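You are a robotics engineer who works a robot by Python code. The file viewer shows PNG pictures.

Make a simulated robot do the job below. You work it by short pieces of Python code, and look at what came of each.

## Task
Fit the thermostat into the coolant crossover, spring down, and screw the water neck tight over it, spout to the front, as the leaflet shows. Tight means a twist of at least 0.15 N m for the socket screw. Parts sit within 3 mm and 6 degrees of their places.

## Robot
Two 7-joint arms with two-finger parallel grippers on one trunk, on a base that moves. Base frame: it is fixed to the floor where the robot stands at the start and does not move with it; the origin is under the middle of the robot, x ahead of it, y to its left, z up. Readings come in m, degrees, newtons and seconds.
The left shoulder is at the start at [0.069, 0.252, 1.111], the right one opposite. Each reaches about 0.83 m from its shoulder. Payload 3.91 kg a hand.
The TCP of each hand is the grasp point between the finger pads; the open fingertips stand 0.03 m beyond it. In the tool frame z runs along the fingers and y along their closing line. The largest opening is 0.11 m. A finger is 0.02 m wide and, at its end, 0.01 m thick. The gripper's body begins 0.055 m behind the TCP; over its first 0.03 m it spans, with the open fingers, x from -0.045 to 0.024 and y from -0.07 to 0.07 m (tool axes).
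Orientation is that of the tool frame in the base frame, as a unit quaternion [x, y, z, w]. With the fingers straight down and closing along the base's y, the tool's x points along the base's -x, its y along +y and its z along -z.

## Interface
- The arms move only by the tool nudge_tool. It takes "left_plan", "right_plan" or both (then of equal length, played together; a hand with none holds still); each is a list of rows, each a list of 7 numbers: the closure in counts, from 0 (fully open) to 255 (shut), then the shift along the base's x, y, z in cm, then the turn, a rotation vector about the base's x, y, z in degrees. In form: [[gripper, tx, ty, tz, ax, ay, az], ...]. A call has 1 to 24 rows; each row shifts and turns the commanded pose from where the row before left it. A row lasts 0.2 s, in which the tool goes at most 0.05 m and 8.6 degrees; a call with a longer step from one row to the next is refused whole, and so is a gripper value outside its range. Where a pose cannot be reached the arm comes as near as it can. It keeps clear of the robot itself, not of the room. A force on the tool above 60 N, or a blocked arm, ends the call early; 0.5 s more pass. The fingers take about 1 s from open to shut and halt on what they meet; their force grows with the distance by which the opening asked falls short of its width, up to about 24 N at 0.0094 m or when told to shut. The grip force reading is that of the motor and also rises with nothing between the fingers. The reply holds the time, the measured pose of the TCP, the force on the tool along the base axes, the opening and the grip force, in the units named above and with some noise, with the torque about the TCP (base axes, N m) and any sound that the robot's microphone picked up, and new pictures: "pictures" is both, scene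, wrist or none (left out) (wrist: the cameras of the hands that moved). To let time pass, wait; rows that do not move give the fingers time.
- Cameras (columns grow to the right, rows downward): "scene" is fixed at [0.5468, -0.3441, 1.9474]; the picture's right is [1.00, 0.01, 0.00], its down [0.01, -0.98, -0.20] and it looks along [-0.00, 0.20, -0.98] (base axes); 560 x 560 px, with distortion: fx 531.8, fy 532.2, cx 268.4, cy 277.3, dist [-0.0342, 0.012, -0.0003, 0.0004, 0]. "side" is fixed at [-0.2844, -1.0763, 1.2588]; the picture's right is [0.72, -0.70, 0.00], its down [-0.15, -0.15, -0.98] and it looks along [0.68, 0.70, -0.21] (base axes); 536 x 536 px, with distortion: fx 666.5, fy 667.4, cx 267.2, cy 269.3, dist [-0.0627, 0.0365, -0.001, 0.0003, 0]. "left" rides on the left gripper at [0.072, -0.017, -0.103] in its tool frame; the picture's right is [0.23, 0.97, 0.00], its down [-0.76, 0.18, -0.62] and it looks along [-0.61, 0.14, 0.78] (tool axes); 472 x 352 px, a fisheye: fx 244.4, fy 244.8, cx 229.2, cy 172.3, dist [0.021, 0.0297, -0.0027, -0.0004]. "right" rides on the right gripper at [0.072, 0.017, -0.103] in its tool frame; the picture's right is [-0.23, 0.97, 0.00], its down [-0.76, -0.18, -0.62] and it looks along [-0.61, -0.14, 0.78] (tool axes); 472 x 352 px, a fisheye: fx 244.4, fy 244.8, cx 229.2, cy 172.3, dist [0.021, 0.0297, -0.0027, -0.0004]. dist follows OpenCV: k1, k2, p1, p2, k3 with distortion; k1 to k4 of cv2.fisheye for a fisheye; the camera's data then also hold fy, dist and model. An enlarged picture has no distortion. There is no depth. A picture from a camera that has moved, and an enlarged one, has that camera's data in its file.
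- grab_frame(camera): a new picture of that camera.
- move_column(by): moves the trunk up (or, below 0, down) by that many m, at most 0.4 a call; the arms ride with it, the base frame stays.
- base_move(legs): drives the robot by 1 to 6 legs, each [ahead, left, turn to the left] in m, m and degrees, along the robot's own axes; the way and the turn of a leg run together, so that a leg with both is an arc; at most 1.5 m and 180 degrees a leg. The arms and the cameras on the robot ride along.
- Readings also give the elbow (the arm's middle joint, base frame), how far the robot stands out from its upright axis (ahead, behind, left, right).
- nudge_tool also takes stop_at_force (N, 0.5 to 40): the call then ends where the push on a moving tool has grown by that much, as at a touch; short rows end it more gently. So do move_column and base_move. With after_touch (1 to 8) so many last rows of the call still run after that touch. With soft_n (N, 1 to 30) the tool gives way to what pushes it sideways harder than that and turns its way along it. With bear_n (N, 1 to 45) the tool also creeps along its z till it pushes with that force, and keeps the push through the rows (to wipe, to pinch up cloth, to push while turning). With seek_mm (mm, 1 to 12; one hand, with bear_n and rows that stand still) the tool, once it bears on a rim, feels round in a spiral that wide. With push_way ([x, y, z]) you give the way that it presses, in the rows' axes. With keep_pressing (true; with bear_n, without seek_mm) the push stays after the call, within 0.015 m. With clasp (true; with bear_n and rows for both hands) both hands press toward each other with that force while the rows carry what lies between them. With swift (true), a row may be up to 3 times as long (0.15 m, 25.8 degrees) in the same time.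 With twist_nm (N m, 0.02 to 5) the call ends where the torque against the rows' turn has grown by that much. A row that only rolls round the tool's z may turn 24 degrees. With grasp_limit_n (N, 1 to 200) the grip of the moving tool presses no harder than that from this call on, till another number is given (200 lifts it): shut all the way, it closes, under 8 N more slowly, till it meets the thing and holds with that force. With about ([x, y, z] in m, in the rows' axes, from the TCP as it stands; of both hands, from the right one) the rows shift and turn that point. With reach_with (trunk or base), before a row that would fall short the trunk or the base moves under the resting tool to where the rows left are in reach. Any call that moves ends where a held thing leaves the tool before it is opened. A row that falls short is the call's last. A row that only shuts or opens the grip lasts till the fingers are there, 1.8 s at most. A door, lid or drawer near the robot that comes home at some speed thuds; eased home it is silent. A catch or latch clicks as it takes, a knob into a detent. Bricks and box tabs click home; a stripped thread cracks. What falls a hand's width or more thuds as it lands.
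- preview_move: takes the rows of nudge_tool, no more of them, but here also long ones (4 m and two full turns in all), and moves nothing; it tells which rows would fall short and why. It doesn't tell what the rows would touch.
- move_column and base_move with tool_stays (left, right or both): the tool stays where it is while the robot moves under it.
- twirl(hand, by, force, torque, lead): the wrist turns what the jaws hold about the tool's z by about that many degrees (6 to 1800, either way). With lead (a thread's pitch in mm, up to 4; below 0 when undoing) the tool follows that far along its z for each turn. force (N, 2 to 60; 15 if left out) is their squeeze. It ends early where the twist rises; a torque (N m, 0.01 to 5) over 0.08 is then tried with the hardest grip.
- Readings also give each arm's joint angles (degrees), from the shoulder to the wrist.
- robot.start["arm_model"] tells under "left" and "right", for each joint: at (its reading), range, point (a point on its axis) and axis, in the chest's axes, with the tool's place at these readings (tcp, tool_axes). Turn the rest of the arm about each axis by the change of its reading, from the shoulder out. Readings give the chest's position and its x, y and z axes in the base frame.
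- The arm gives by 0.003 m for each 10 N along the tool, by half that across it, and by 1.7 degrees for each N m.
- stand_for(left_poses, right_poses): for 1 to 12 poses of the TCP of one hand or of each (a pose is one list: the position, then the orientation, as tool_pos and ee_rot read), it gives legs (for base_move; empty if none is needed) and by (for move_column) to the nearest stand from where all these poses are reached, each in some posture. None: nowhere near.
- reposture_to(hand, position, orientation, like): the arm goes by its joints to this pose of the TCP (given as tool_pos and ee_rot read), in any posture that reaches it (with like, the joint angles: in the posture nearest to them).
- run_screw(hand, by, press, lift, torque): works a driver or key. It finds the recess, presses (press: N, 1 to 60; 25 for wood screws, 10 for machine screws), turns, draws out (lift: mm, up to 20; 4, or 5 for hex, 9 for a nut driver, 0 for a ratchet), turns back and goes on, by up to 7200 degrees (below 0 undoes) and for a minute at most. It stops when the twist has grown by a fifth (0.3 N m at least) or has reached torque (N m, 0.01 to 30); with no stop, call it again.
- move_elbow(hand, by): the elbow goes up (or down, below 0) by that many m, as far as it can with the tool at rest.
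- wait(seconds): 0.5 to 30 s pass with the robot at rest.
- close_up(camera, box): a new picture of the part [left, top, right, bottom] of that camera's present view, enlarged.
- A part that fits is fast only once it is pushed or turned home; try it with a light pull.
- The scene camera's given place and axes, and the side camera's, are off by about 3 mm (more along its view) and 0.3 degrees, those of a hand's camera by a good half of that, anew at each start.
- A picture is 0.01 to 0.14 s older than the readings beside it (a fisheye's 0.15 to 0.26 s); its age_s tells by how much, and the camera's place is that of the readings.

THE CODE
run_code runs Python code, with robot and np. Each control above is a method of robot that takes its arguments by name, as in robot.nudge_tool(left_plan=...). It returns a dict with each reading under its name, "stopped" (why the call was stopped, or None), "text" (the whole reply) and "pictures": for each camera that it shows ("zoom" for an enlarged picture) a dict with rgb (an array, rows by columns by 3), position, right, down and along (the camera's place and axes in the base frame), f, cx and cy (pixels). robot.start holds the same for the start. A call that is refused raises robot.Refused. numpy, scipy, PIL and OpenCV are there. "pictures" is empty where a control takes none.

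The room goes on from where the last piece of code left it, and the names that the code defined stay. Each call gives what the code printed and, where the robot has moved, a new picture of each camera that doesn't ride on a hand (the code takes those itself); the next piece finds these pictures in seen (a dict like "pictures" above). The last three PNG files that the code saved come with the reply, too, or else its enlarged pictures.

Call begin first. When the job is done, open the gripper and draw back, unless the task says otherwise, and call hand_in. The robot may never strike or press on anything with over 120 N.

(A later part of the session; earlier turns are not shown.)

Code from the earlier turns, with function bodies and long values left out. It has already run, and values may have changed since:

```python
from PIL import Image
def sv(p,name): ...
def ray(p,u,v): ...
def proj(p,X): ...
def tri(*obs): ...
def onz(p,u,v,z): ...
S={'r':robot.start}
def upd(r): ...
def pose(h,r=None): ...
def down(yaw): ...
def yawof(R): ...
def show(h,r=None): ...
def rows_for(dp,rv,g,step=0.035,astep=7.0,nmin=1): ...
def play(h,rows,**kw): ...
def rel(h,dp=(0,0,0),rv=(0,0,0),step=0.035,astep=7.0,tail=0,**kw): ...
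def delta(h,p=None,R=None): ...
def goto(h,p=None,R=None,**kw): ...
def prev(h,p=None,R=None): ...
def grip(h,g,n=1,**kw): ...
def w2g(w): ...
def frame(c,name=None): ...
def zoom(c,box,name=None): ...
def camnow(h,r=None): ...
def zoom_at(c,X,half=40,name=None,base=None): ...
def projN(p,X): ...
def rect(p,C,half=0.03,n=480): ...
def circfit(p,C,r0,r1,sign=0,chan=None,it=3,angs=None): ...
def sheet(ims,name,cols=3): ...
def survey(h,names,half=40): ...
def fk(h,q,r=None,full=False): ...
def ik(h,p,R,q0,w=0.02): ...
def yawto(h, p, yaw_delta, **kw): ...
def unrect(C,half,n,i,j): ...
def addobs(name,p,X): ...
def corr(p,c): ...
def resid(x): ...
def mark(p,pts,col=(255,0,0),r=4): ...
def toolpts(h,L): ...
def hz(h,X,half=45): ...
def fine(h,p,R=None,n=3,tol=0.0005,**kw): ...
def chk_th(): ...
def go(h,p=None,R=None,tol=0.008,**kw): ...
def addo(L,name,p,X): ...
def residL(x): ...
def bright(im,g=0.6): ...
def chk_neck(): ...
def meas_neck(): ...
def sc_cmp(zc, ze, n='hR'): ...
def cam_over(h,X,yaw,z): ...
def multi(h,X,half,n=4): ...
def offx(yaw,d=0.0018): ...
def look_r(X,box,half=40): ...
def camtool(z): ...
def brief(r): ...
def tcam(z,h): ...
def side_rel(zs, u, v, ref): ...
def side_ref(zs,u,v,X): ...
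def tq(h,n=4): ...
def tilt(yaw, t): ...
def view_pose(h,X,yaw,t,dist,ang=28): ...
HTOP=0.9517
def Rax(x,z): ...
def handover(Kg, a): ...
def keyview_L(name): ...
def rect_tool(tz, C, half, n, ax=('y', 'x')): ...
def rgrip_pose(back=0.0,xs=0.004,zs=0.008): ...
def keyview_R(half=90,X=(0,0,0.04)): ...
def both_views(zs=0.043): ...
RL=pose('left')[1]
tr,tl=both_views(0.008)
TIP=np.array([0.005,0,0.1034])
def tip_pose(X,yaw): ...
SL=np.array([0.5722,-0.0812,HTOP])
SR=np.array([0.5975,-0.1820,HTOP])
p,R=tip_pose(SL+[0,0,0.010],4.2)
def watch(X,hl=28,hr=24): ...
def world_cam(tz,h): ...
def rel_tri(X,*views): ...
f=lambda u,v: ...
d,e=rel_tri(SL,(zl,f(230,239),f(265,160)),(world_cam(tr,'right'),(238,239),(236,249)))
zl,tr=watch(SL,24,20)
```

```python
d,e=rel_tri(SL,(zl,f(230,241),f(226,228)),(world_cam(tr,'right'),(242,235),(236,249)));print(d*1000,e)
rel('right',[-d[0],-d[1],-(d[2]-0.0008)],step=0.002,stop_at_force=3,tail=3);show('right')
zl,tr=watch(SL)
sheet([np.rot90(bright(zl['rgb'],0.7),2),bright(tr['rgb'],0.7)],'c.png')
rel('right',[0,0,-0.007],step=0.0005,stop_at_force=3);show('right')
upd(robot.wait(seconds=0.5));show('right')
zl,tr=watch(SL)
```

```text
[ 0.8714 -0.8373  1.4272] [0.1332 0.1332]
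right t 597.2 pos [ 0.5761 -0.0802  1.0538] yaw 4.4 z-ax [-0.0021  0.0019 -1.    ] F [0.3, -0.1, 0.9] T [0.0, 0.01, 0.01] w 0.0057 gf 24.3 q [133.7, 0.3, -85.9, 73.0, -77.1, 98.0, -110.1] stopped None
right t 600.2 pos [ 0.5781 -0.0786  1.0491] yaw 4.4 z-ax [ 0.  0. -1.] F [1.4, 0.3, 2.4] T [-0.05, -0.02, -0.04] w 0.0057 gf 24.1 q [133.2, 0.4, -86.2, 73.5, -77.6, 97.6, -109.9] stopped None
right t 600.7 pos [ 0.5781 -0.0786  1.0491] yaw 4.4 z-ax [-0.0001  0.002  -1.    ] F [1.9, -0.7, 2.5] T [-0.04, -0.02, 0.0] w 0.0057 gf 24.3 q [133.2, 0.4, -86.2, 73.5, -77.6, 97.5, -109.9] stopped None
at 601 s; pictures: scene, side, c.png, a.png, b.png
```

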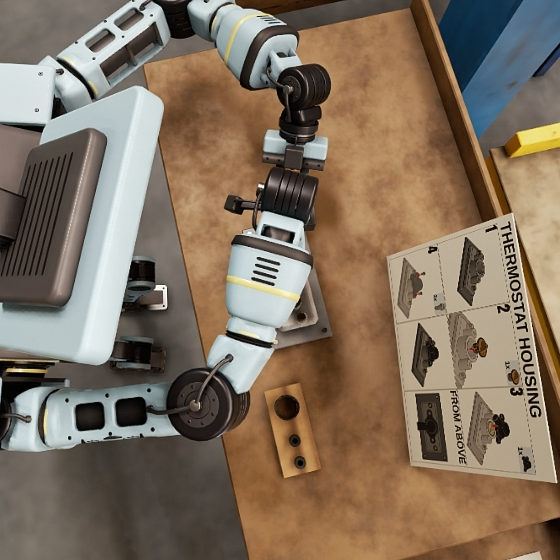

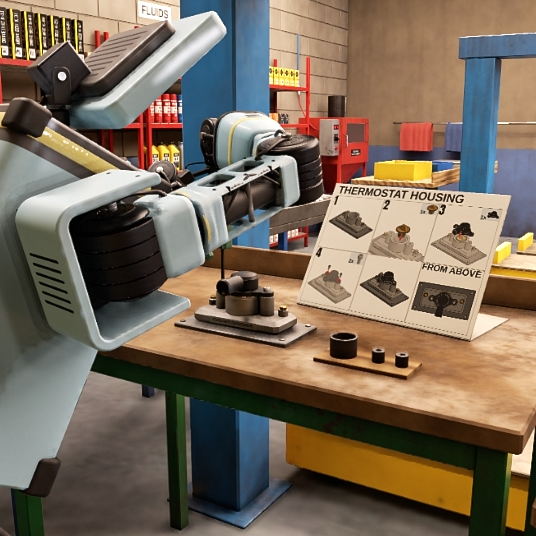

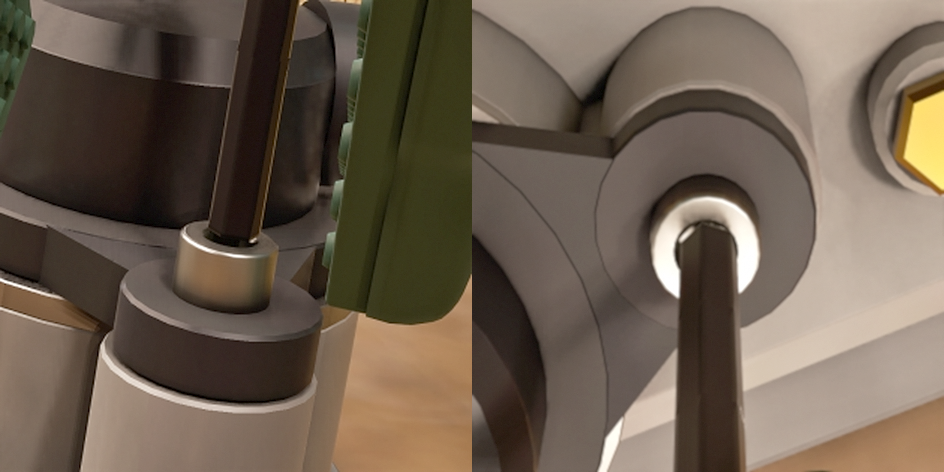

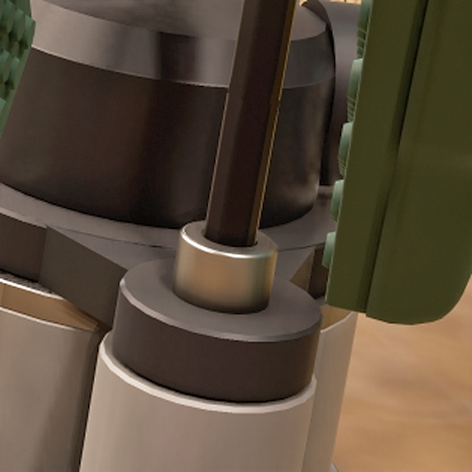

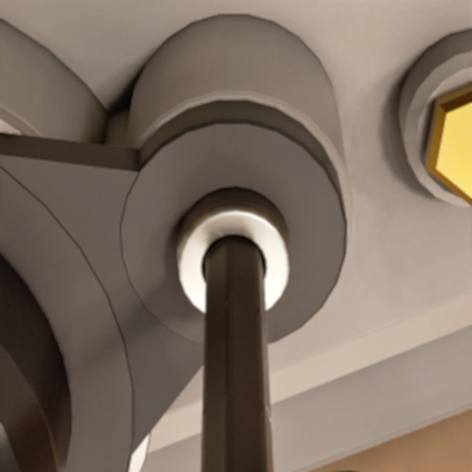

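```python
rel('right',[0.0003,0,0],tail=1);print('base',tq('right',4))
def key_turn(deg,step=1.0,lim=0.35):
    R=pose('right')[1];n=int(round(abs(deg)/step))
    r=upd(robot.nudge_tool(right_plan=[[255,0,0,0,0,0,-np.sign(deg)*step]]*n,about=R.apply([0.0053,0,0.1]).tolist(),twist_nm=lim))
    t0=r['right_torque'];w=r['right_width'];st=r['stopped'];t=tq('right',2)
    print('yaw %.1f'%yawof(pose('right')[1]),'T end',t0,'w',w,'after',t,S['r']['right_width'],st);brief(r) if 'sound' in r['text'] else None
    return t0[2],t[2],st
for k in range(6):
    a,b,st=key_turn(4)
    if st or max(a,b)>0.28: break
zl,tr=watch(SL)
```

```text
base [-0.0125 -0.05    0.0075  0.4     0.5     2.35  ]
yaw 0.3 T end [-0.08, 0.02, 0.02] w 0.0057 after [-0.11  -0.01   0.045  0.25  -1.85   3.   ] 0.0057 None
yaw -3.8 T end [-0.07, 0.02, 0.12] w 0.0057 after [-0.06  -0.015  0.07   0.75  -0.45   2.75 ] 0.0057 None
yaw -7.3 T end [-0.12, -0.01, 0.15] w 0.0057 after [-0.115 -0.015  0.115 -0.2   -0.6    2.15 ] 0.0057 None
yaw -11.7 T end [-0.12, 0.02, 0.14] w 0.0057 after [-0.13  -0.035  0.14   0.7   -1.25   3.25 ] 0.0057 None
yaw -15.6 T end [-0.12, -0.06, 0.21] w 0.0057 after [-0.12 -0.04  0.15  0.4  -1.35  3.3 ] 0.0057 None
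yaw -19.6 T end [-0.12, -0.04, 0.19] w 0.0057 after [-0.13  -0.035  0.175  0.75  -0.9    3.3  ] 0.0057 None
at 616 s; pictures: scene, side, a.png, b.png
```

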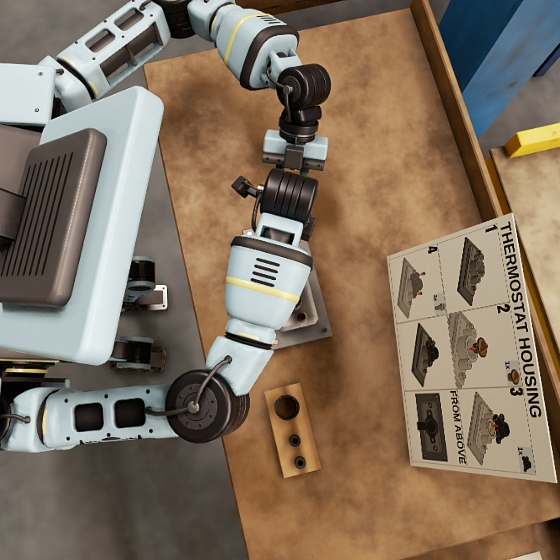

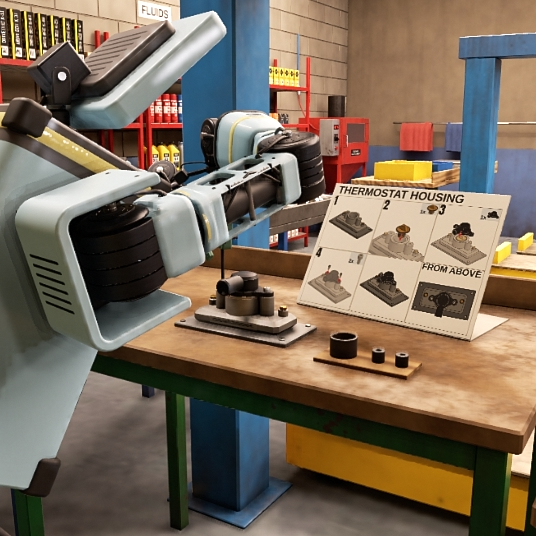

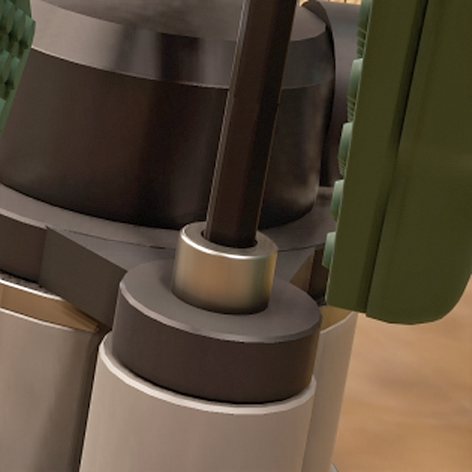

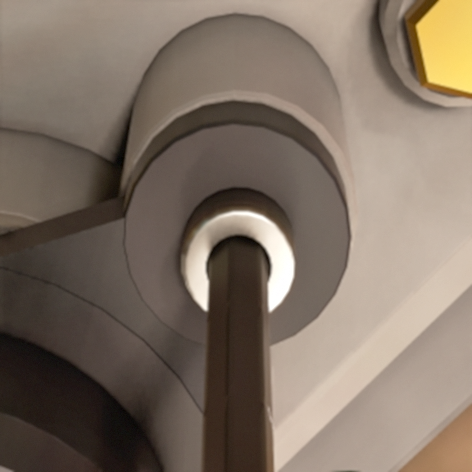

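```python
for k in range(8):
    a,b,st=key_turn(4)
    if st or (a+b)/2>0.30 or S['r']['right_width']>0.0066: break
print(tq('right',6))
zl,tr=watch(SL)
```

```text
yaw -23.3 T end [-0.14, -0.03, 0.22] w 0.0057 after [-0.155 -0.03   0.17   0.75  -2.55   6.2  ] 0.0057 None
yaw -27.3 T end [-0.18, -0.06, 0.25] w 0.0058 after [-0.13  -0.01   0.225  1.3   -1.8    4.05 ] 0.0058 None
yaw -31.6 T end [-0.14, -0.02, 0.31] w 0.0058 after [-0.13  -0.04   0.215  0.55  -1.     3.5  ] 0.0058 None
yaw -35.2 T end [-0.13, 0.01, 0.29] w 0.0058 after [-0.155 -0.04   0.26   0.9   -0.2    4.35 ] 0.0058 None
yaw -38.9 T end [-0.15, 0.01, 0.26] w 0.0058 after [-0.145 -0.01   0.25   1.    -0.15   3.85 ] 0.0058 None
yaw -43.4 T end [-0.13, 0.12, 0.3] w 0.0056 after [-0.145  0.075  0.235 -0.3   -1.8    3.35 ] 0.0056 None
yaw -46.9 T end [-0.17, 0.04, 0.32] w 0.0056 after [-0.19   0.075  0.32  -0.2   -1.45   2.8  ] 0.0056 None
[-0.17    0.08    0.2683 -0.4167 -1.6833  3.2167]
at 633 s; pictures: scene, side, a.png, b.png
```

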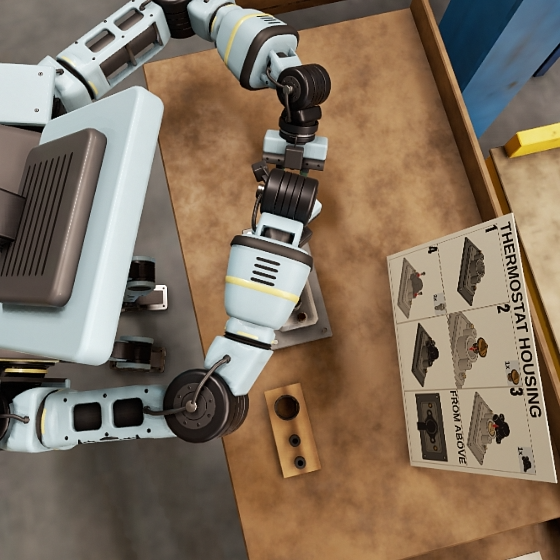

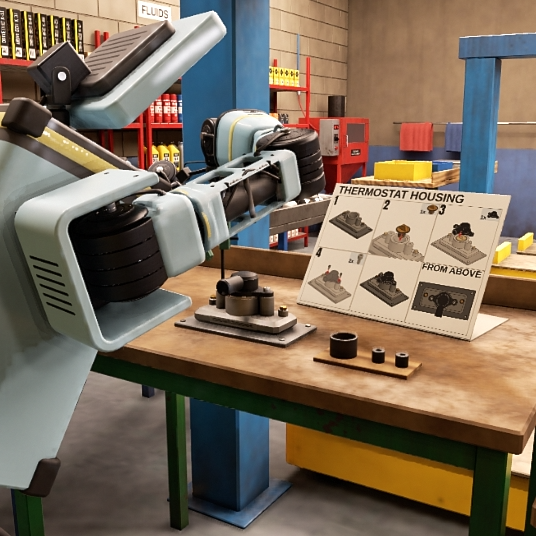

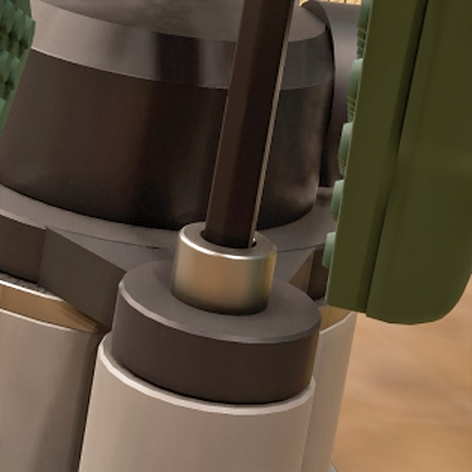

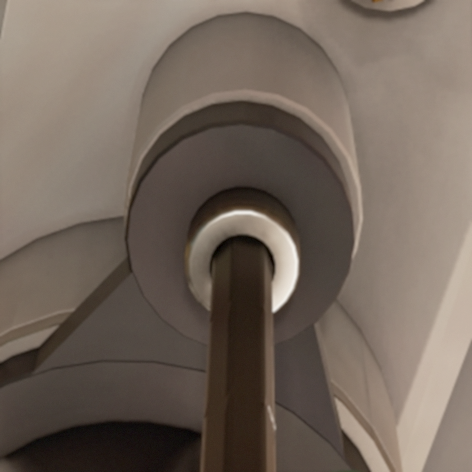

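```python
for k in range(4):
    a,b,st=key_turn(-1.5,0.75,0.5)
    if b<0.05: break
rel('right',[0,0,0.012],step=0.001,stop_at_force=10);show('right')
zl,tr=watch(SL)
sheet([np.rot90(bright(zl['rgb'],0.7),2),bright(tr['rgb'],0.7)],'c.png')
if not S['r']['stopped']:
    rel('right',[0,0,0.03],step=0.01)
    p,R=tip_pose(SR+[0,0,0.04],-3.8);go('right',p,R,step=0.015,astep=5)
    r=upd(robot.move_elbow(hand='right',by=0.06))
    p,R=tip_pose(SR+[0,0,0.009],-3.8);goto('right',p,R,step=0.006,stop_at_force=3,tail=3);show('right')
    zs=zoom('side',[240,258,295,313],'a.png');tr=keyview_R(24,(0.004,0.001,0.105));Image.fromarray(bright(tr['rgb'],0.7)).save('b.png')
```

```text
yaw -46.2 T end [-0.15, 0.06, 0.17] w 0.0057 after [-0.07   0.015  0.17   1.1   -0.25   3.1  ] 0.0057 None
yaw -44.9 T end [-0.07, 0.1, 0.08] w 0.0056 after [-0.045  0.105  0.075 -0.65  -1.05   3.55 ] 0.0056 None
yaw -43.5 T end [-0.01, 0.07, 0.02] w 0.0056 after [-0.005  0.065  0.015 -0.6    0.25   2.5  ] 0.0056 None
right t 640.7 pos [ 0.5758 -0.0833  1.0597] yaw -43.1 z-ax [-0.0011  0.0026 -1.    ] F [0.0, 0.3, -0.1] T [-0.01, -0.02, 0.02] w 0.0056 gf 24.6 q [135.5, 1.0, -87.5, 73.5, -74.9, 97.1, -62.9] stopped None
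right t 647.2 pos [ 0.6037 -0.1831  1.0638] yaw -4.0 z-ax [-0.0001 -0.002  -1.    ] F [-0.6, -1.1, 0.0] T [-0.01, 0.0, -0.01] w 0.0056 gf 24.2 q [145.9, 14.2, -103.9, 81.5, -63.1, 87.8, -112.3] stopped None
at 647 s; pictures: scene, side, c.png, a.png, b.png
```

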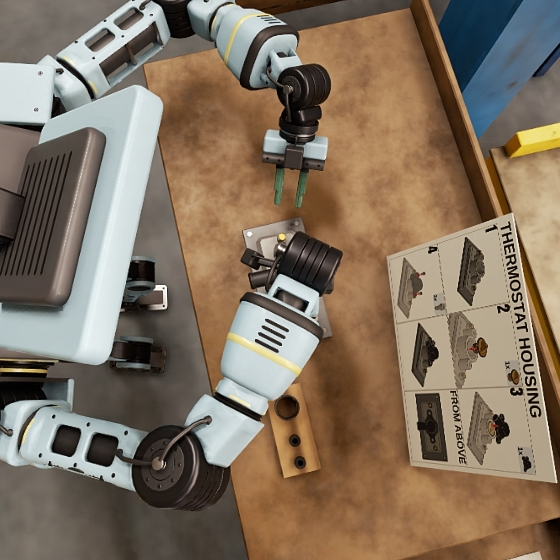

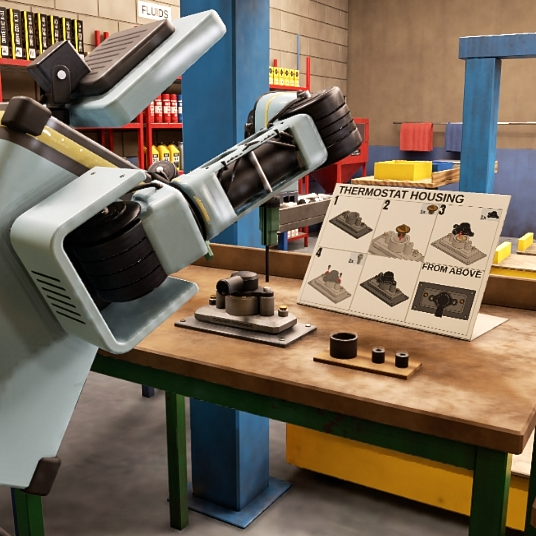

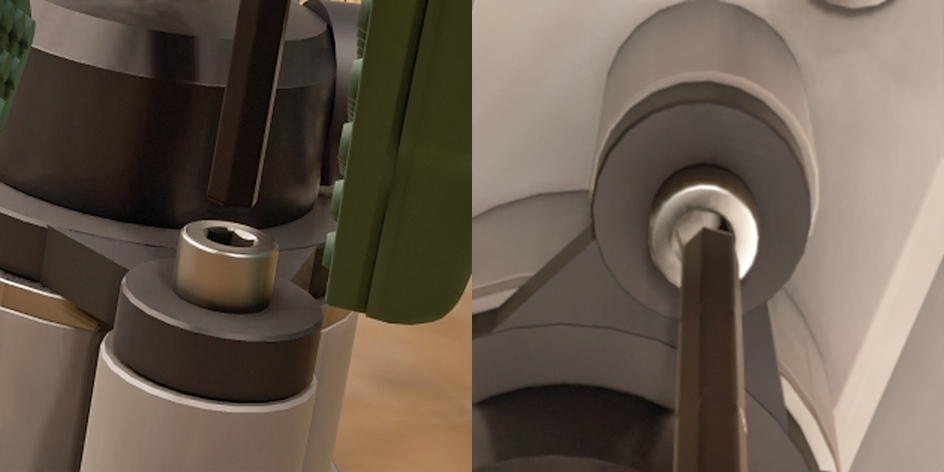

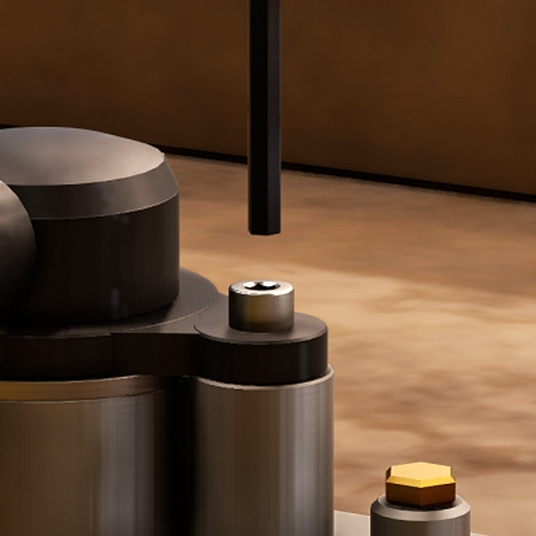

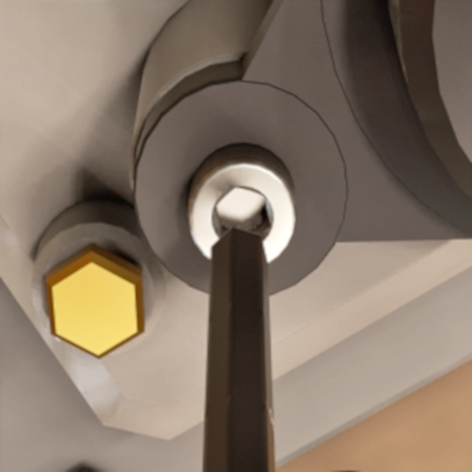

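```python
d,e=rel_tri(SR,(zs,(261.5,287),(264.5,232)),(world_cam(tr,'right'),(242,212),(239,254)));print(d*1000,e)
rel('right',[-d[0],-d[1],-(d[2]-0.0015)],step=0.002,stop_at_force=3,tail=3);show('right')
def watchR():
    zs=zoom('side',[240,258,295,313],'a.png');tr=keyview_R(24,(0.004,0.001,0.105));Image.fromarray(bright(tr['rgb'],0.7)).save('b.png');return zs,tr
zs,tr=watchR()
```

```text
[ 0.7415 -0.4785 11.2986] [0.2809 0.2809]
right t 649.0 pos [ 0.6023 -0.1821  1.0541] yaw -4.0 z-ax [-0.0001 -0.002  -1.    ] F [0.3, -0.1, 1.1] T [-0.01, 0.03, 0.0] w 0.0056 gf 23.5 q [145.1, 14.5, -104.3, 82.6, -63.9, 86.7, -111.6] stopped None
at 649 s; pictures: scene, side, a.png, b.png
```

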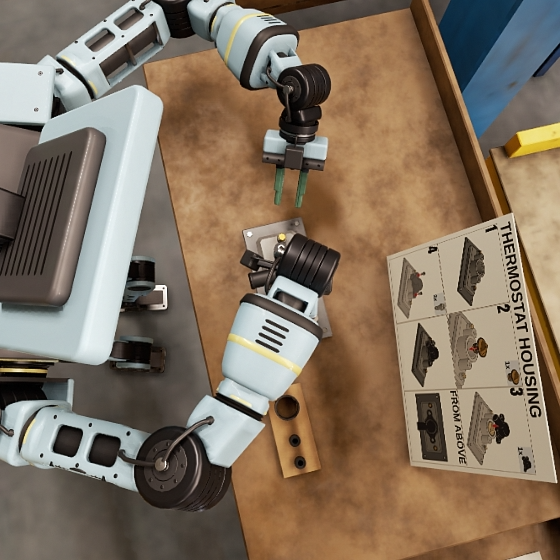

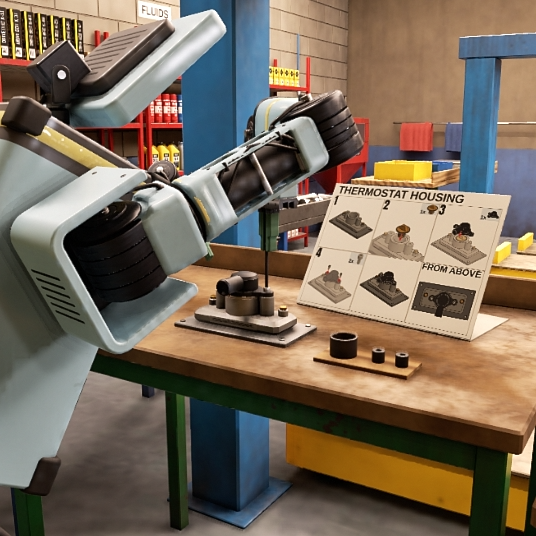

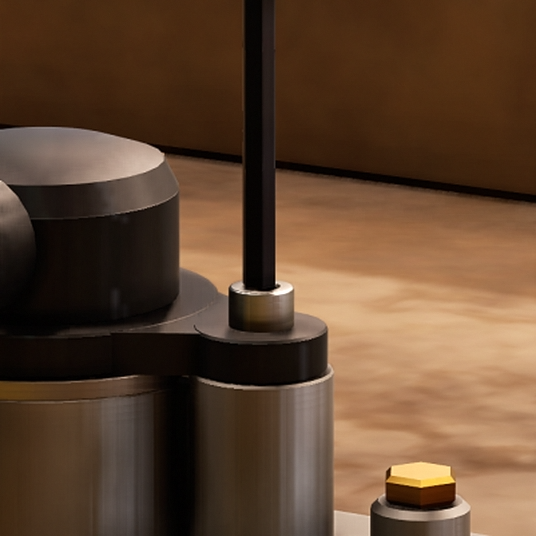

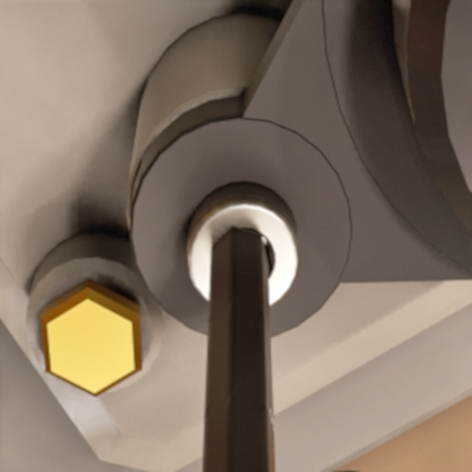

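```python
rel('right',[0.0005,0.0003,0.0005],tail=2)
zs,tr=watchR();sheet([zs['rgb'],bright(tr['rgb'],0.7)],'c.png')
rel('right',[0,0,-0.0065],step=0.0005,stop_at_force=3);show('right')
print(tq('right',3))
zs,tr=watchR()
```

```text
STOP stopped in row 7 (right hand): the force on the tool changed by as much as was asked; the commanded pose now lies on the row's line, as far along as the tool got
right t 651.6 pos [ 0.6017 -0.1806  1.0539] yaw -4.0 z-ax [-0.0001 -0.002  -1.    ] F [-0.1, -0.7, 0.7] T [0.02, 0.05, 0.03] w 0.0056 gf 24.0 q [146.1, 14.1, -105.4, 82.5, -62.9, 86.1, -112.0] stopped stopped in row 7 (right hand): the force on the tool changed by as much as was asked; the commanded pose now lies on the row's line, as far along as the tool got
[-0.01    0.0033  0.0033  0.1667 -0.2667  0.0667]
at 653 s; pictures: scene, side, c.png, a.png, b.png
```

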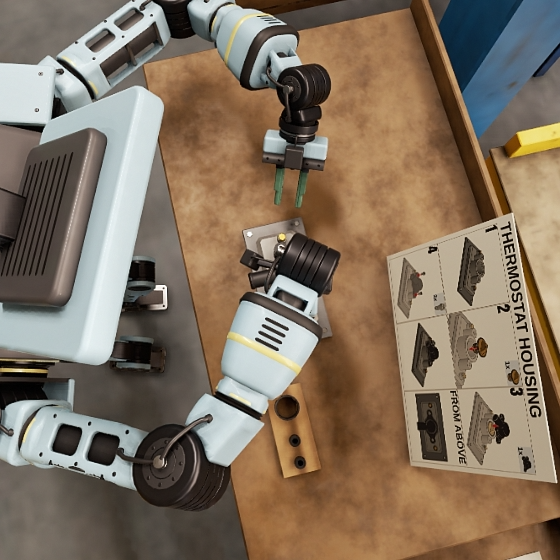

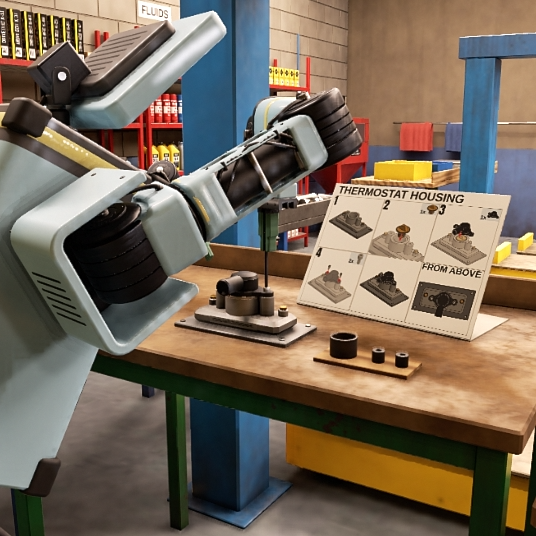

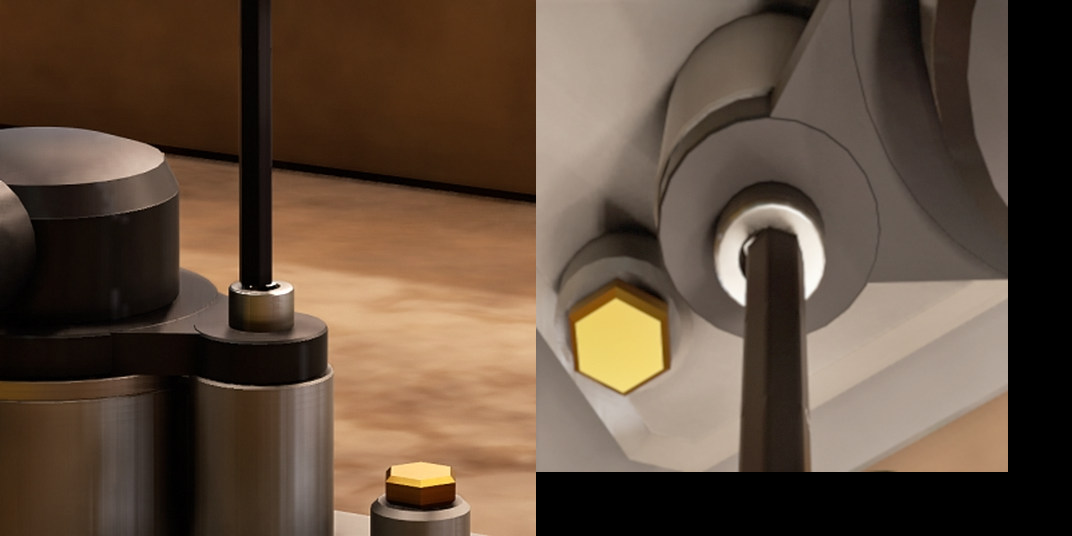

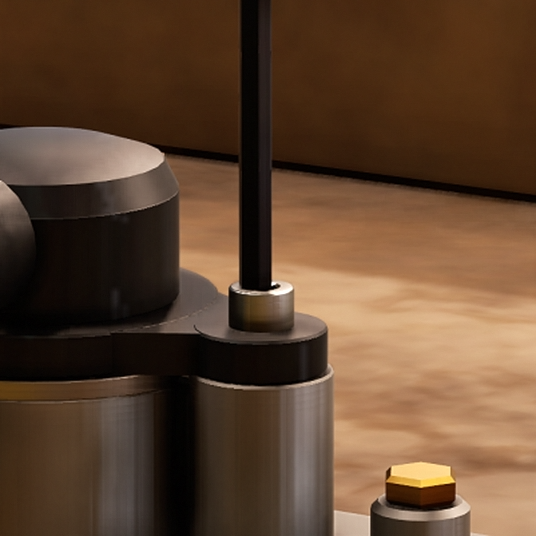

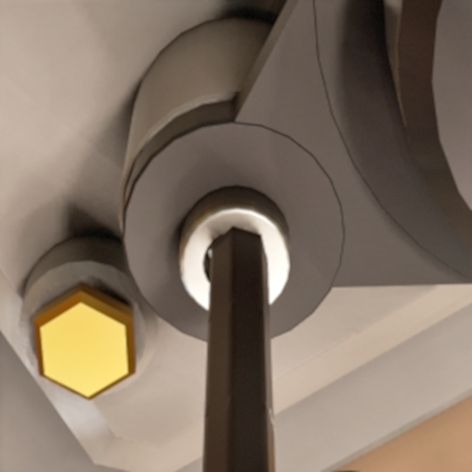

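```python
rel('right',[0,0,0.001],tail=0)
rel('right',[0.0009,-0.0008,0],tail=3);show('right')
zs,tr=watchR()
```

```text
right t 654.5 pos [ 0.603  -0.1824  1.0543] yaw -4.0 z-ax [-0.0001 -0.002  -1.    ] F [-0.7, -0.2, -0.2] T [-0.02, 0.03, 0.04] w 0.0056 gf 24.0 q [146.1, 14.2, -105.3, 82.3, -62.9, 86.2, -112.2] stopped None
at 655 s; pictures: scene, side, a.png, b.png
```

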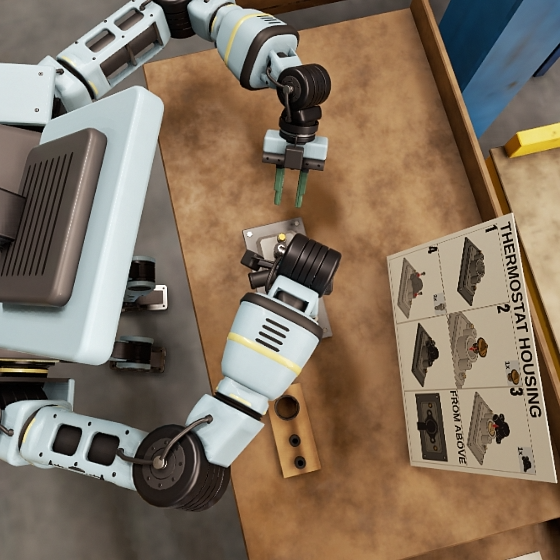

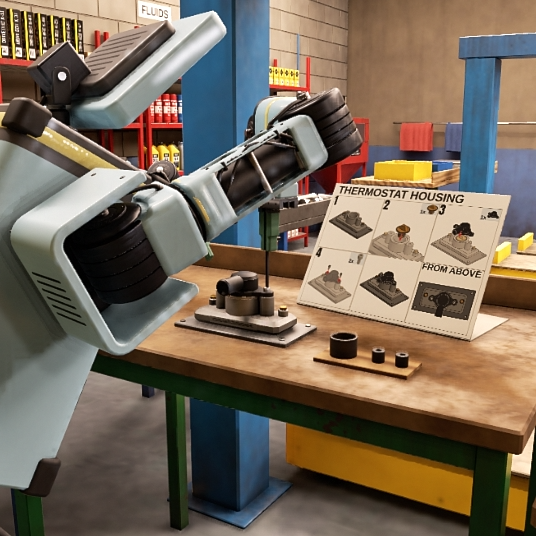

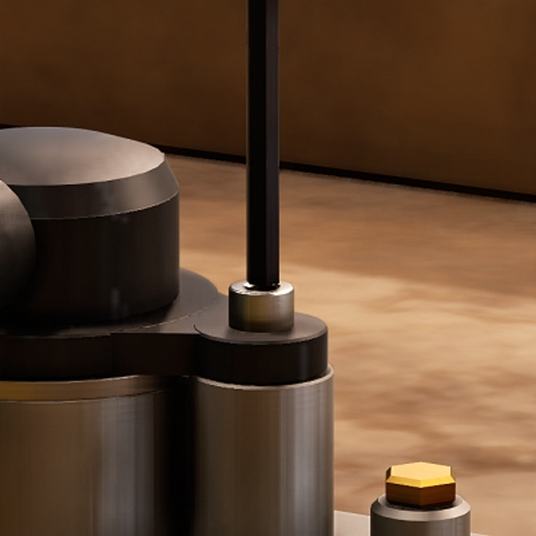

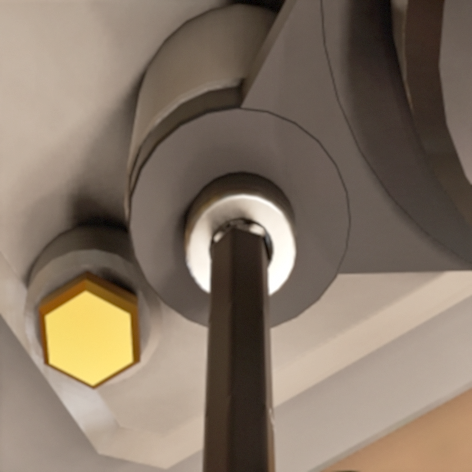

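```python
rel('right',[-0.0005,0.0001,0],tail=2)
zs,tr=watchR();sheet([zs['rgb'],bright(tr['rgb'],0.7)],'c.png')
rel('right',[0,0,-0.007],step=0.0005,stop_at_force=3);show('right')
print(tq('right',3))
zs,tr=watchR()
```

```text
right t 658.2 pos [ 0.6014 -0.1812  1.0474] yaw -4.0 z-ax [ 0.  0. -1.] F [0.1, -1.0, 2.7] T [-0.02, 0.01, 0.04] w 0.0056 gf 24.1 q [145.7, 14.3, -105.5, 82.8, -63.3, 85.6, -111.9] stopped None
[-0.      0.0067 -0.01    0.4667  0.2333  2.9   ]
at 660 s; pictures: scene, side, c.png, a.png, b.png
```

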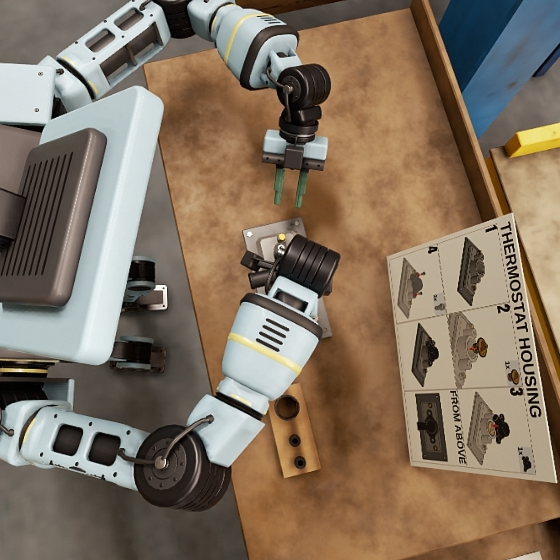

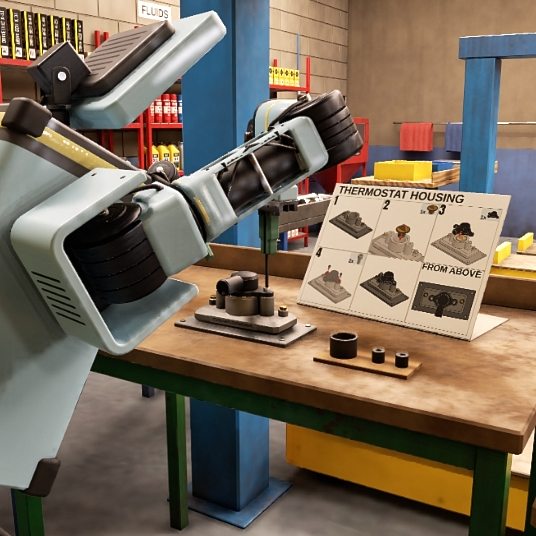

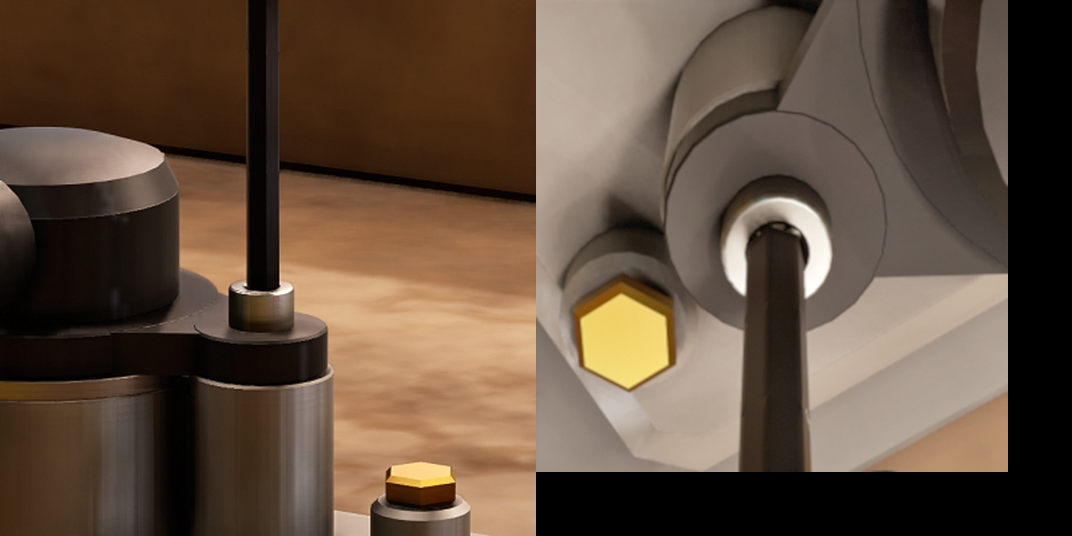

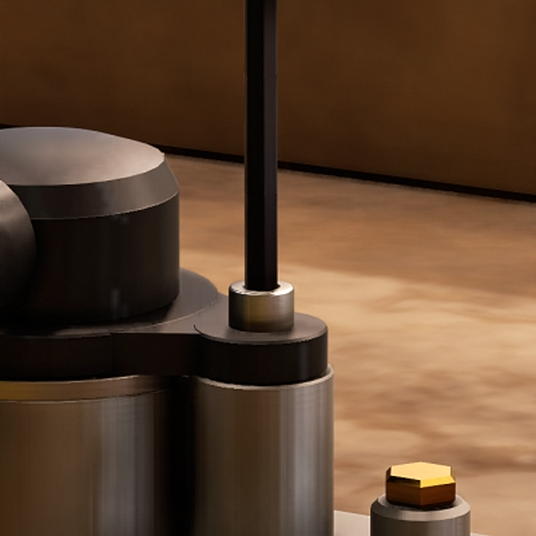

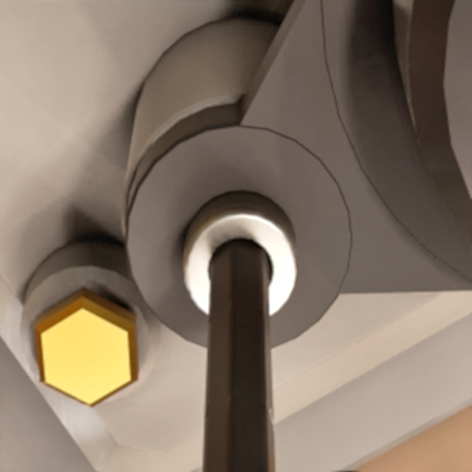

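```python
for k in range(20):
    a,b,st=key_turn(4)
    if st or (a+b)/2>0.295 or S['r']['right_width']>0.0066: break
print(tq('right',6))
zs,tr=watchR()
```

```text
yaw -7.9 T end [-0.05, -0.01, 0.05] w 0.0056 after [-0.005 -0.03  -0.015  0.15  -0.45   2.6  ] 0.0056 None
yaw -12.1 T end [0.0, -0.03, 0.03] w 0.0056 after [ 0.03  -0.05   0.015  0.35   0.2    2.3  ] 0.0056 None
yaw -16.0 T end [0.02, 0.03, 0.07] w 0.0056 after [-0.03  -0.015  0.075  0.15   0.85   4.45 ] 0.0056 None
yaw -20.0 T end [0.0, -0.04, 0.08] w 0.0056 after [ 0.05  -0.025  0.05   0.45   1.55   2.7  ] 0.0056 None
yaw -23.9 T end [-0.02, -0.01, 0.13] w 0.0056 after [ 0.035 -0.005  0.1    0.3    0.4    3.3  ] 0.0056 None
yaw -27.9 T end [0.02, 0.02, 0.1] w 0.0056 after [0.055 0.015 0.075 0.65  1.9   5.65 ] 0.0056 None
yaw -31.9 T end [0.0, 0.03, 0.18] w 0.0056 after [-0.01   0.02   0.075  0.25   0.45   5.1  ] 0.0056 None
yaw -36.1 T end [0.0, 0.0, 0.15] w 0.0056 after [ 0.    -0.02   0.095  0.5    0.45   5.05 ] 0.0056 None
yaw -39.9 T end [-0.02, -0.05, 0.17] w 0.0056 after [-0.025 -0.025  0.15   0.65   0.     5.1  ] 0.0056 None
yaw -43.7 T end [-0.05, 0.02, 0.19] w 0.0056 after [0.    0.045 0.14  0.7   0.    3.55 ] 0.0056 None
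yaw -47.6 T end [0.01, 0.04, 0.26] w 0.0056 after [-0.02   0.035  0.18   0.5    0.75   3.05 ] 0.0057 None
yaw -51.6 T end [-0.03, 0.01, 0.24] w 0.0057 after [-0.02   0.045  0.19   0.35   0.75   3.3  ] 0.0057 None
yaw -55.3 T end [-0.1, 0.0, 0.26] w 0.0057 after [-0.04   0.065  0.2    1.1    0.7    3.5  ] 0.0057 None
yaw -59.6 T end [-0.07, 0.07, 0.29] w 0.0057 after [-0.04  0.05  0.24  1.    0.7   5.7 ] 0.0057 None
yaw -63.4 T end [-0.12, 0.07, 0.33] w 0.0057 after [-0.065  0.03   0.25   1.2    2.2    5.35 ] 0.0057 None
yaw -67.4 T end [-0.1, 0.04, 0.28] w 0.0058 after [0.02  0.085 0.265 1.35  2.25  4.55 ] 0.0058 None
yaw -71.6 T end [-0.06, 0.05, 0.33] w 0.0058 after [-0.045  0.065  0.26   1.15   1.05   4.9  ] 0.0058 None
[-0.0417  0.0667  0.245   1.3     0.7333  5.1833]
at 697 s; pictures: scene, side, a.png, b.png
```

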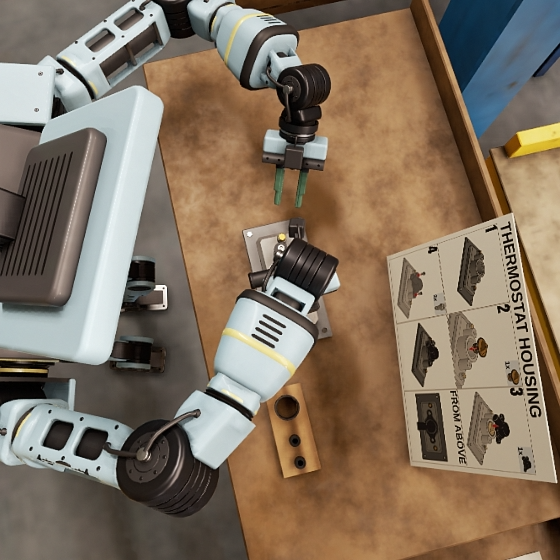

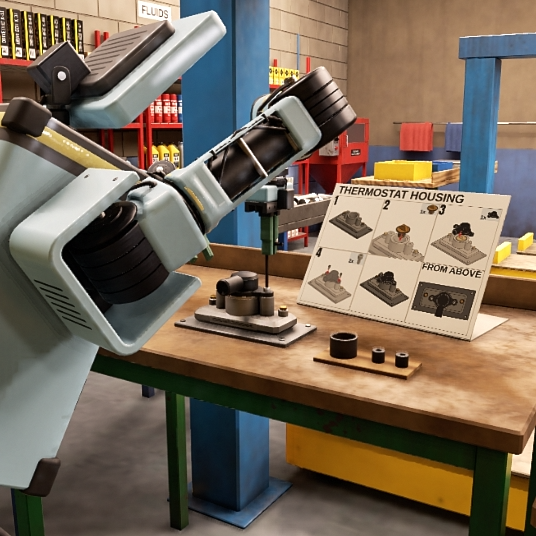

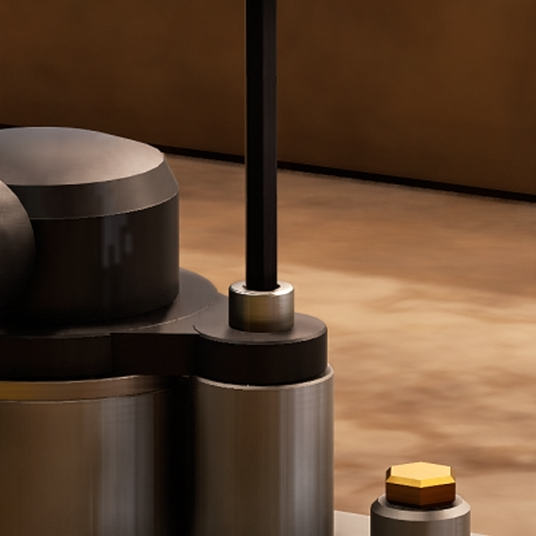

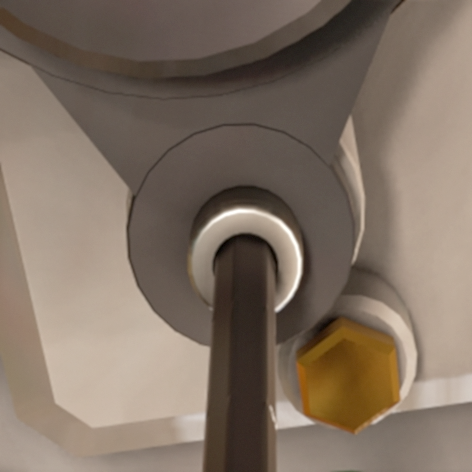

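```python
key_turn(4)
for k in range(5):
    a,b,st=key_turn(-1.5,0.75,0.5)
    if b<0.05: break
rel('right',[0,0,0.012],step=0.001,stop_at_force=10);show('right')
assert not S['r']['stopped']
rel('right',[0,0,0.03],step=0.01)
p,R=tip_pose(SL+[0,0,0.04],16.5);go('right',p,R,step=0.015,astep=5)
p,R=tip_pose(SL+[0,0,0.007],16.5);goto('right',p,R,step=0.006,stop_at_force=3,tail=3);show('right')
zl,tr=watch(SL)
```

```text
yaw -75.5 T end [-0.01, 0.09, 0.32] w 0.0059 after [-0.015  0.125  0.265  1.3    1.65   5.5  ] 0.0059 None
yaw -74.6 T end [-0.02, 0.08, 0.17] w 0.0058 after [0.01  0.065 0.18  0.6   1.4   3.15 ] 0.0055 None
yaw -72.9 T end [0.04, 0.04, 0.05] w 0.0054 after [ 0.025 -0.035  0.04   1.05  -0.05   3.15 ] 0.0054 None
right t 705.1 pos [ 0.5973 -0.1884  1.0591] yaw -73.0 z-ax [ 0.0016 -0.0012 -1.    ] F [0.6, 0.6, -0.5] T [-0.01, 0.01, 0.02] w 0.0054 gf 23.6 q [152.6, 13.4, -113.5, 84.0, -55.8, 80.9, -46.1] stopped None
right t 712.2 pos [ 0.5747 -0.0797  1.0606] yaw 16.4 z-ax [ 0.0023 -0.0017 -1.    ] F [0.4, -0.2, 0.4] T [-0.01, 0.02, 0.01] w 0.0054 gf 24.3 q [143.4, -0.2, -98.9, 72.9, -64.3, 89.3, -125.3] stopped None
at 712 s; pictures: scene, side, a.png, b.png
```

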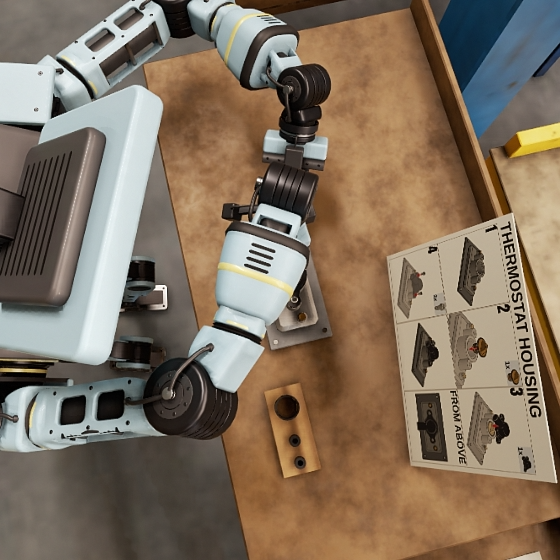

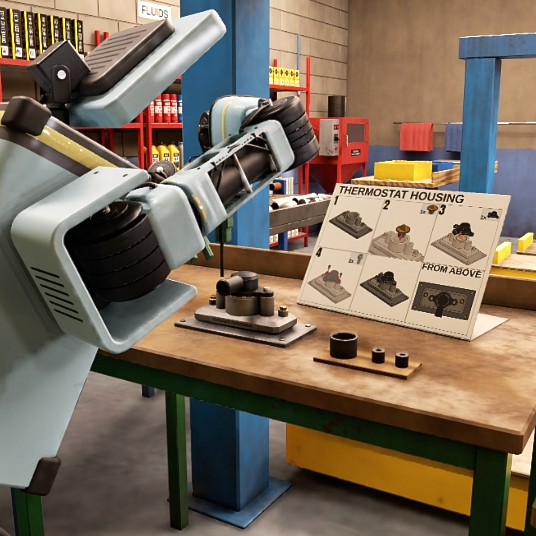

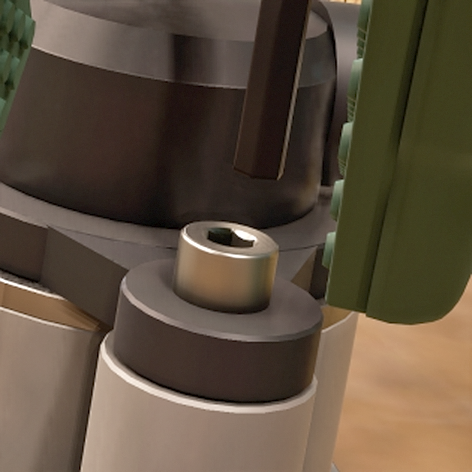

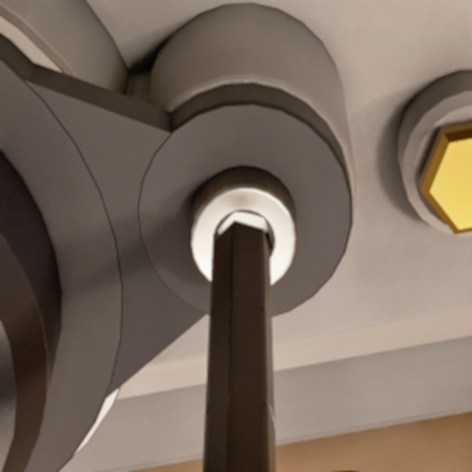

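```python
d,e=rel_tri(SL,(zl,f(229,239),f(258,171)),(world_cam(tr,'right'),(244,238),(241,248)));print(d*1000,e)
rel('right',[-d[0],-d[1],-(d[2]-0.002)],step=0.002,stop_at_force=3,tail=3);show('right')
zl,tr=watch(SL)
```

```text
[-2.1781 -0.46    9.5658] [0.1105 0.1105]
right t 713.8 pos [ 0.5786 -0.0804  1.0538] yaw 16.4 z-ax [ 0.0023 -0.0017 -1.    ] F [0.1, 0.3, 0.4] T [-0.01, -0.03, 0.0] w 0.0054 gf 24.0 q [142.6, -0.3, -99.3, 73.0, -65.0, 88.6, -125.3] stopped None
at 714 s; pictures: scene, side, a.png, b.png
```

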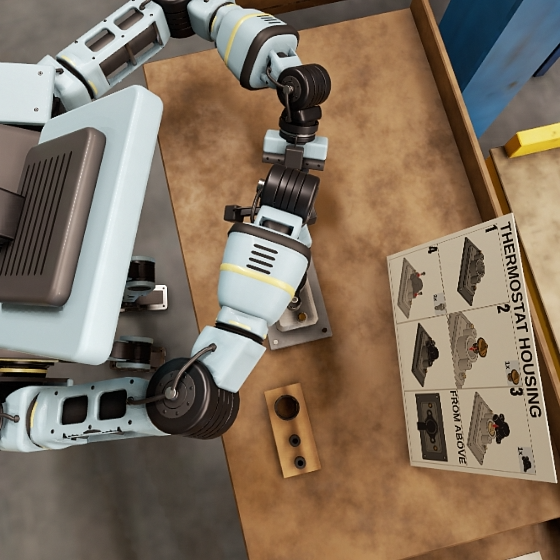

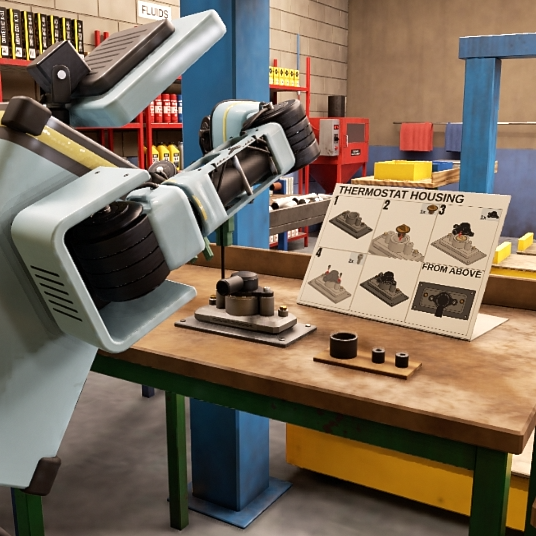

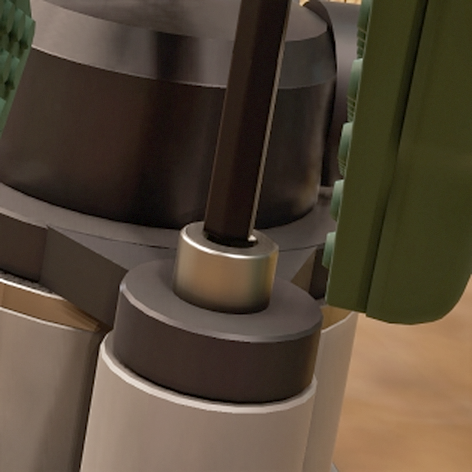

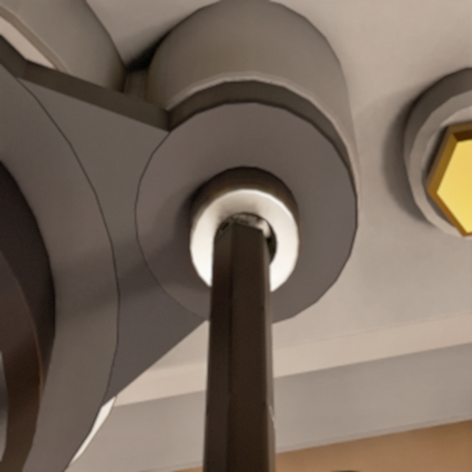

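```python
d,e=rel_tri(SL,(zl,f(229,240),f(229,232)),(world_cam(tr,'right'),(245,241),(241,248)));print(d*1000,e)
rel('right',[-d[0]*0.8,-d[1]*0.8,0],tail=2)
z0=pose('right')[0][2]
rel('right',[0,0,-0.0068],step=0.0005,stop_at_force=3);show('right');print(tq('right',3),z0-pose('right')[0][2])
zl,tr=watch(SL)
if z0-pose('right')[0][2]>0.0035:
    for k in range(10):
        a,b,st=key_turn(1.5,0.75)
        if st or (a+b)/2>0.25: break
```

```text
[ 0.3089 -0.4053  0.9985] [0.1706 0.1706]
STOP stopped in row 9 (right hand): the force on the tool changed by as much as was asked; the commanded pose now lies on the row's line, as far along as the tool got
right t 716.7 pos [ 0.5771 -0.0796  1.0532] yaw 16.4 z-ax [ 0.0023 -0.0017 -1.    ] F [-0.3, 0.5, -0.2] T [0.01, -0.02, 0.01] w 0.0054 gf 24.0 q [142.4, -0.3, -99.3, 73.2, -65.1, 88.5, -125.2] stopped stopped in row 9 (right hand): the force on the tool changed by as much as was asked; the commanded pose now lies on the row's line, as far along as the tool got
[ 0.     -0.1167  0.0067  1.3667 -0.0333 -0.    ] 0.0013000000000000789
at 718 s; pictures: scene, side, a.png, b.png
```

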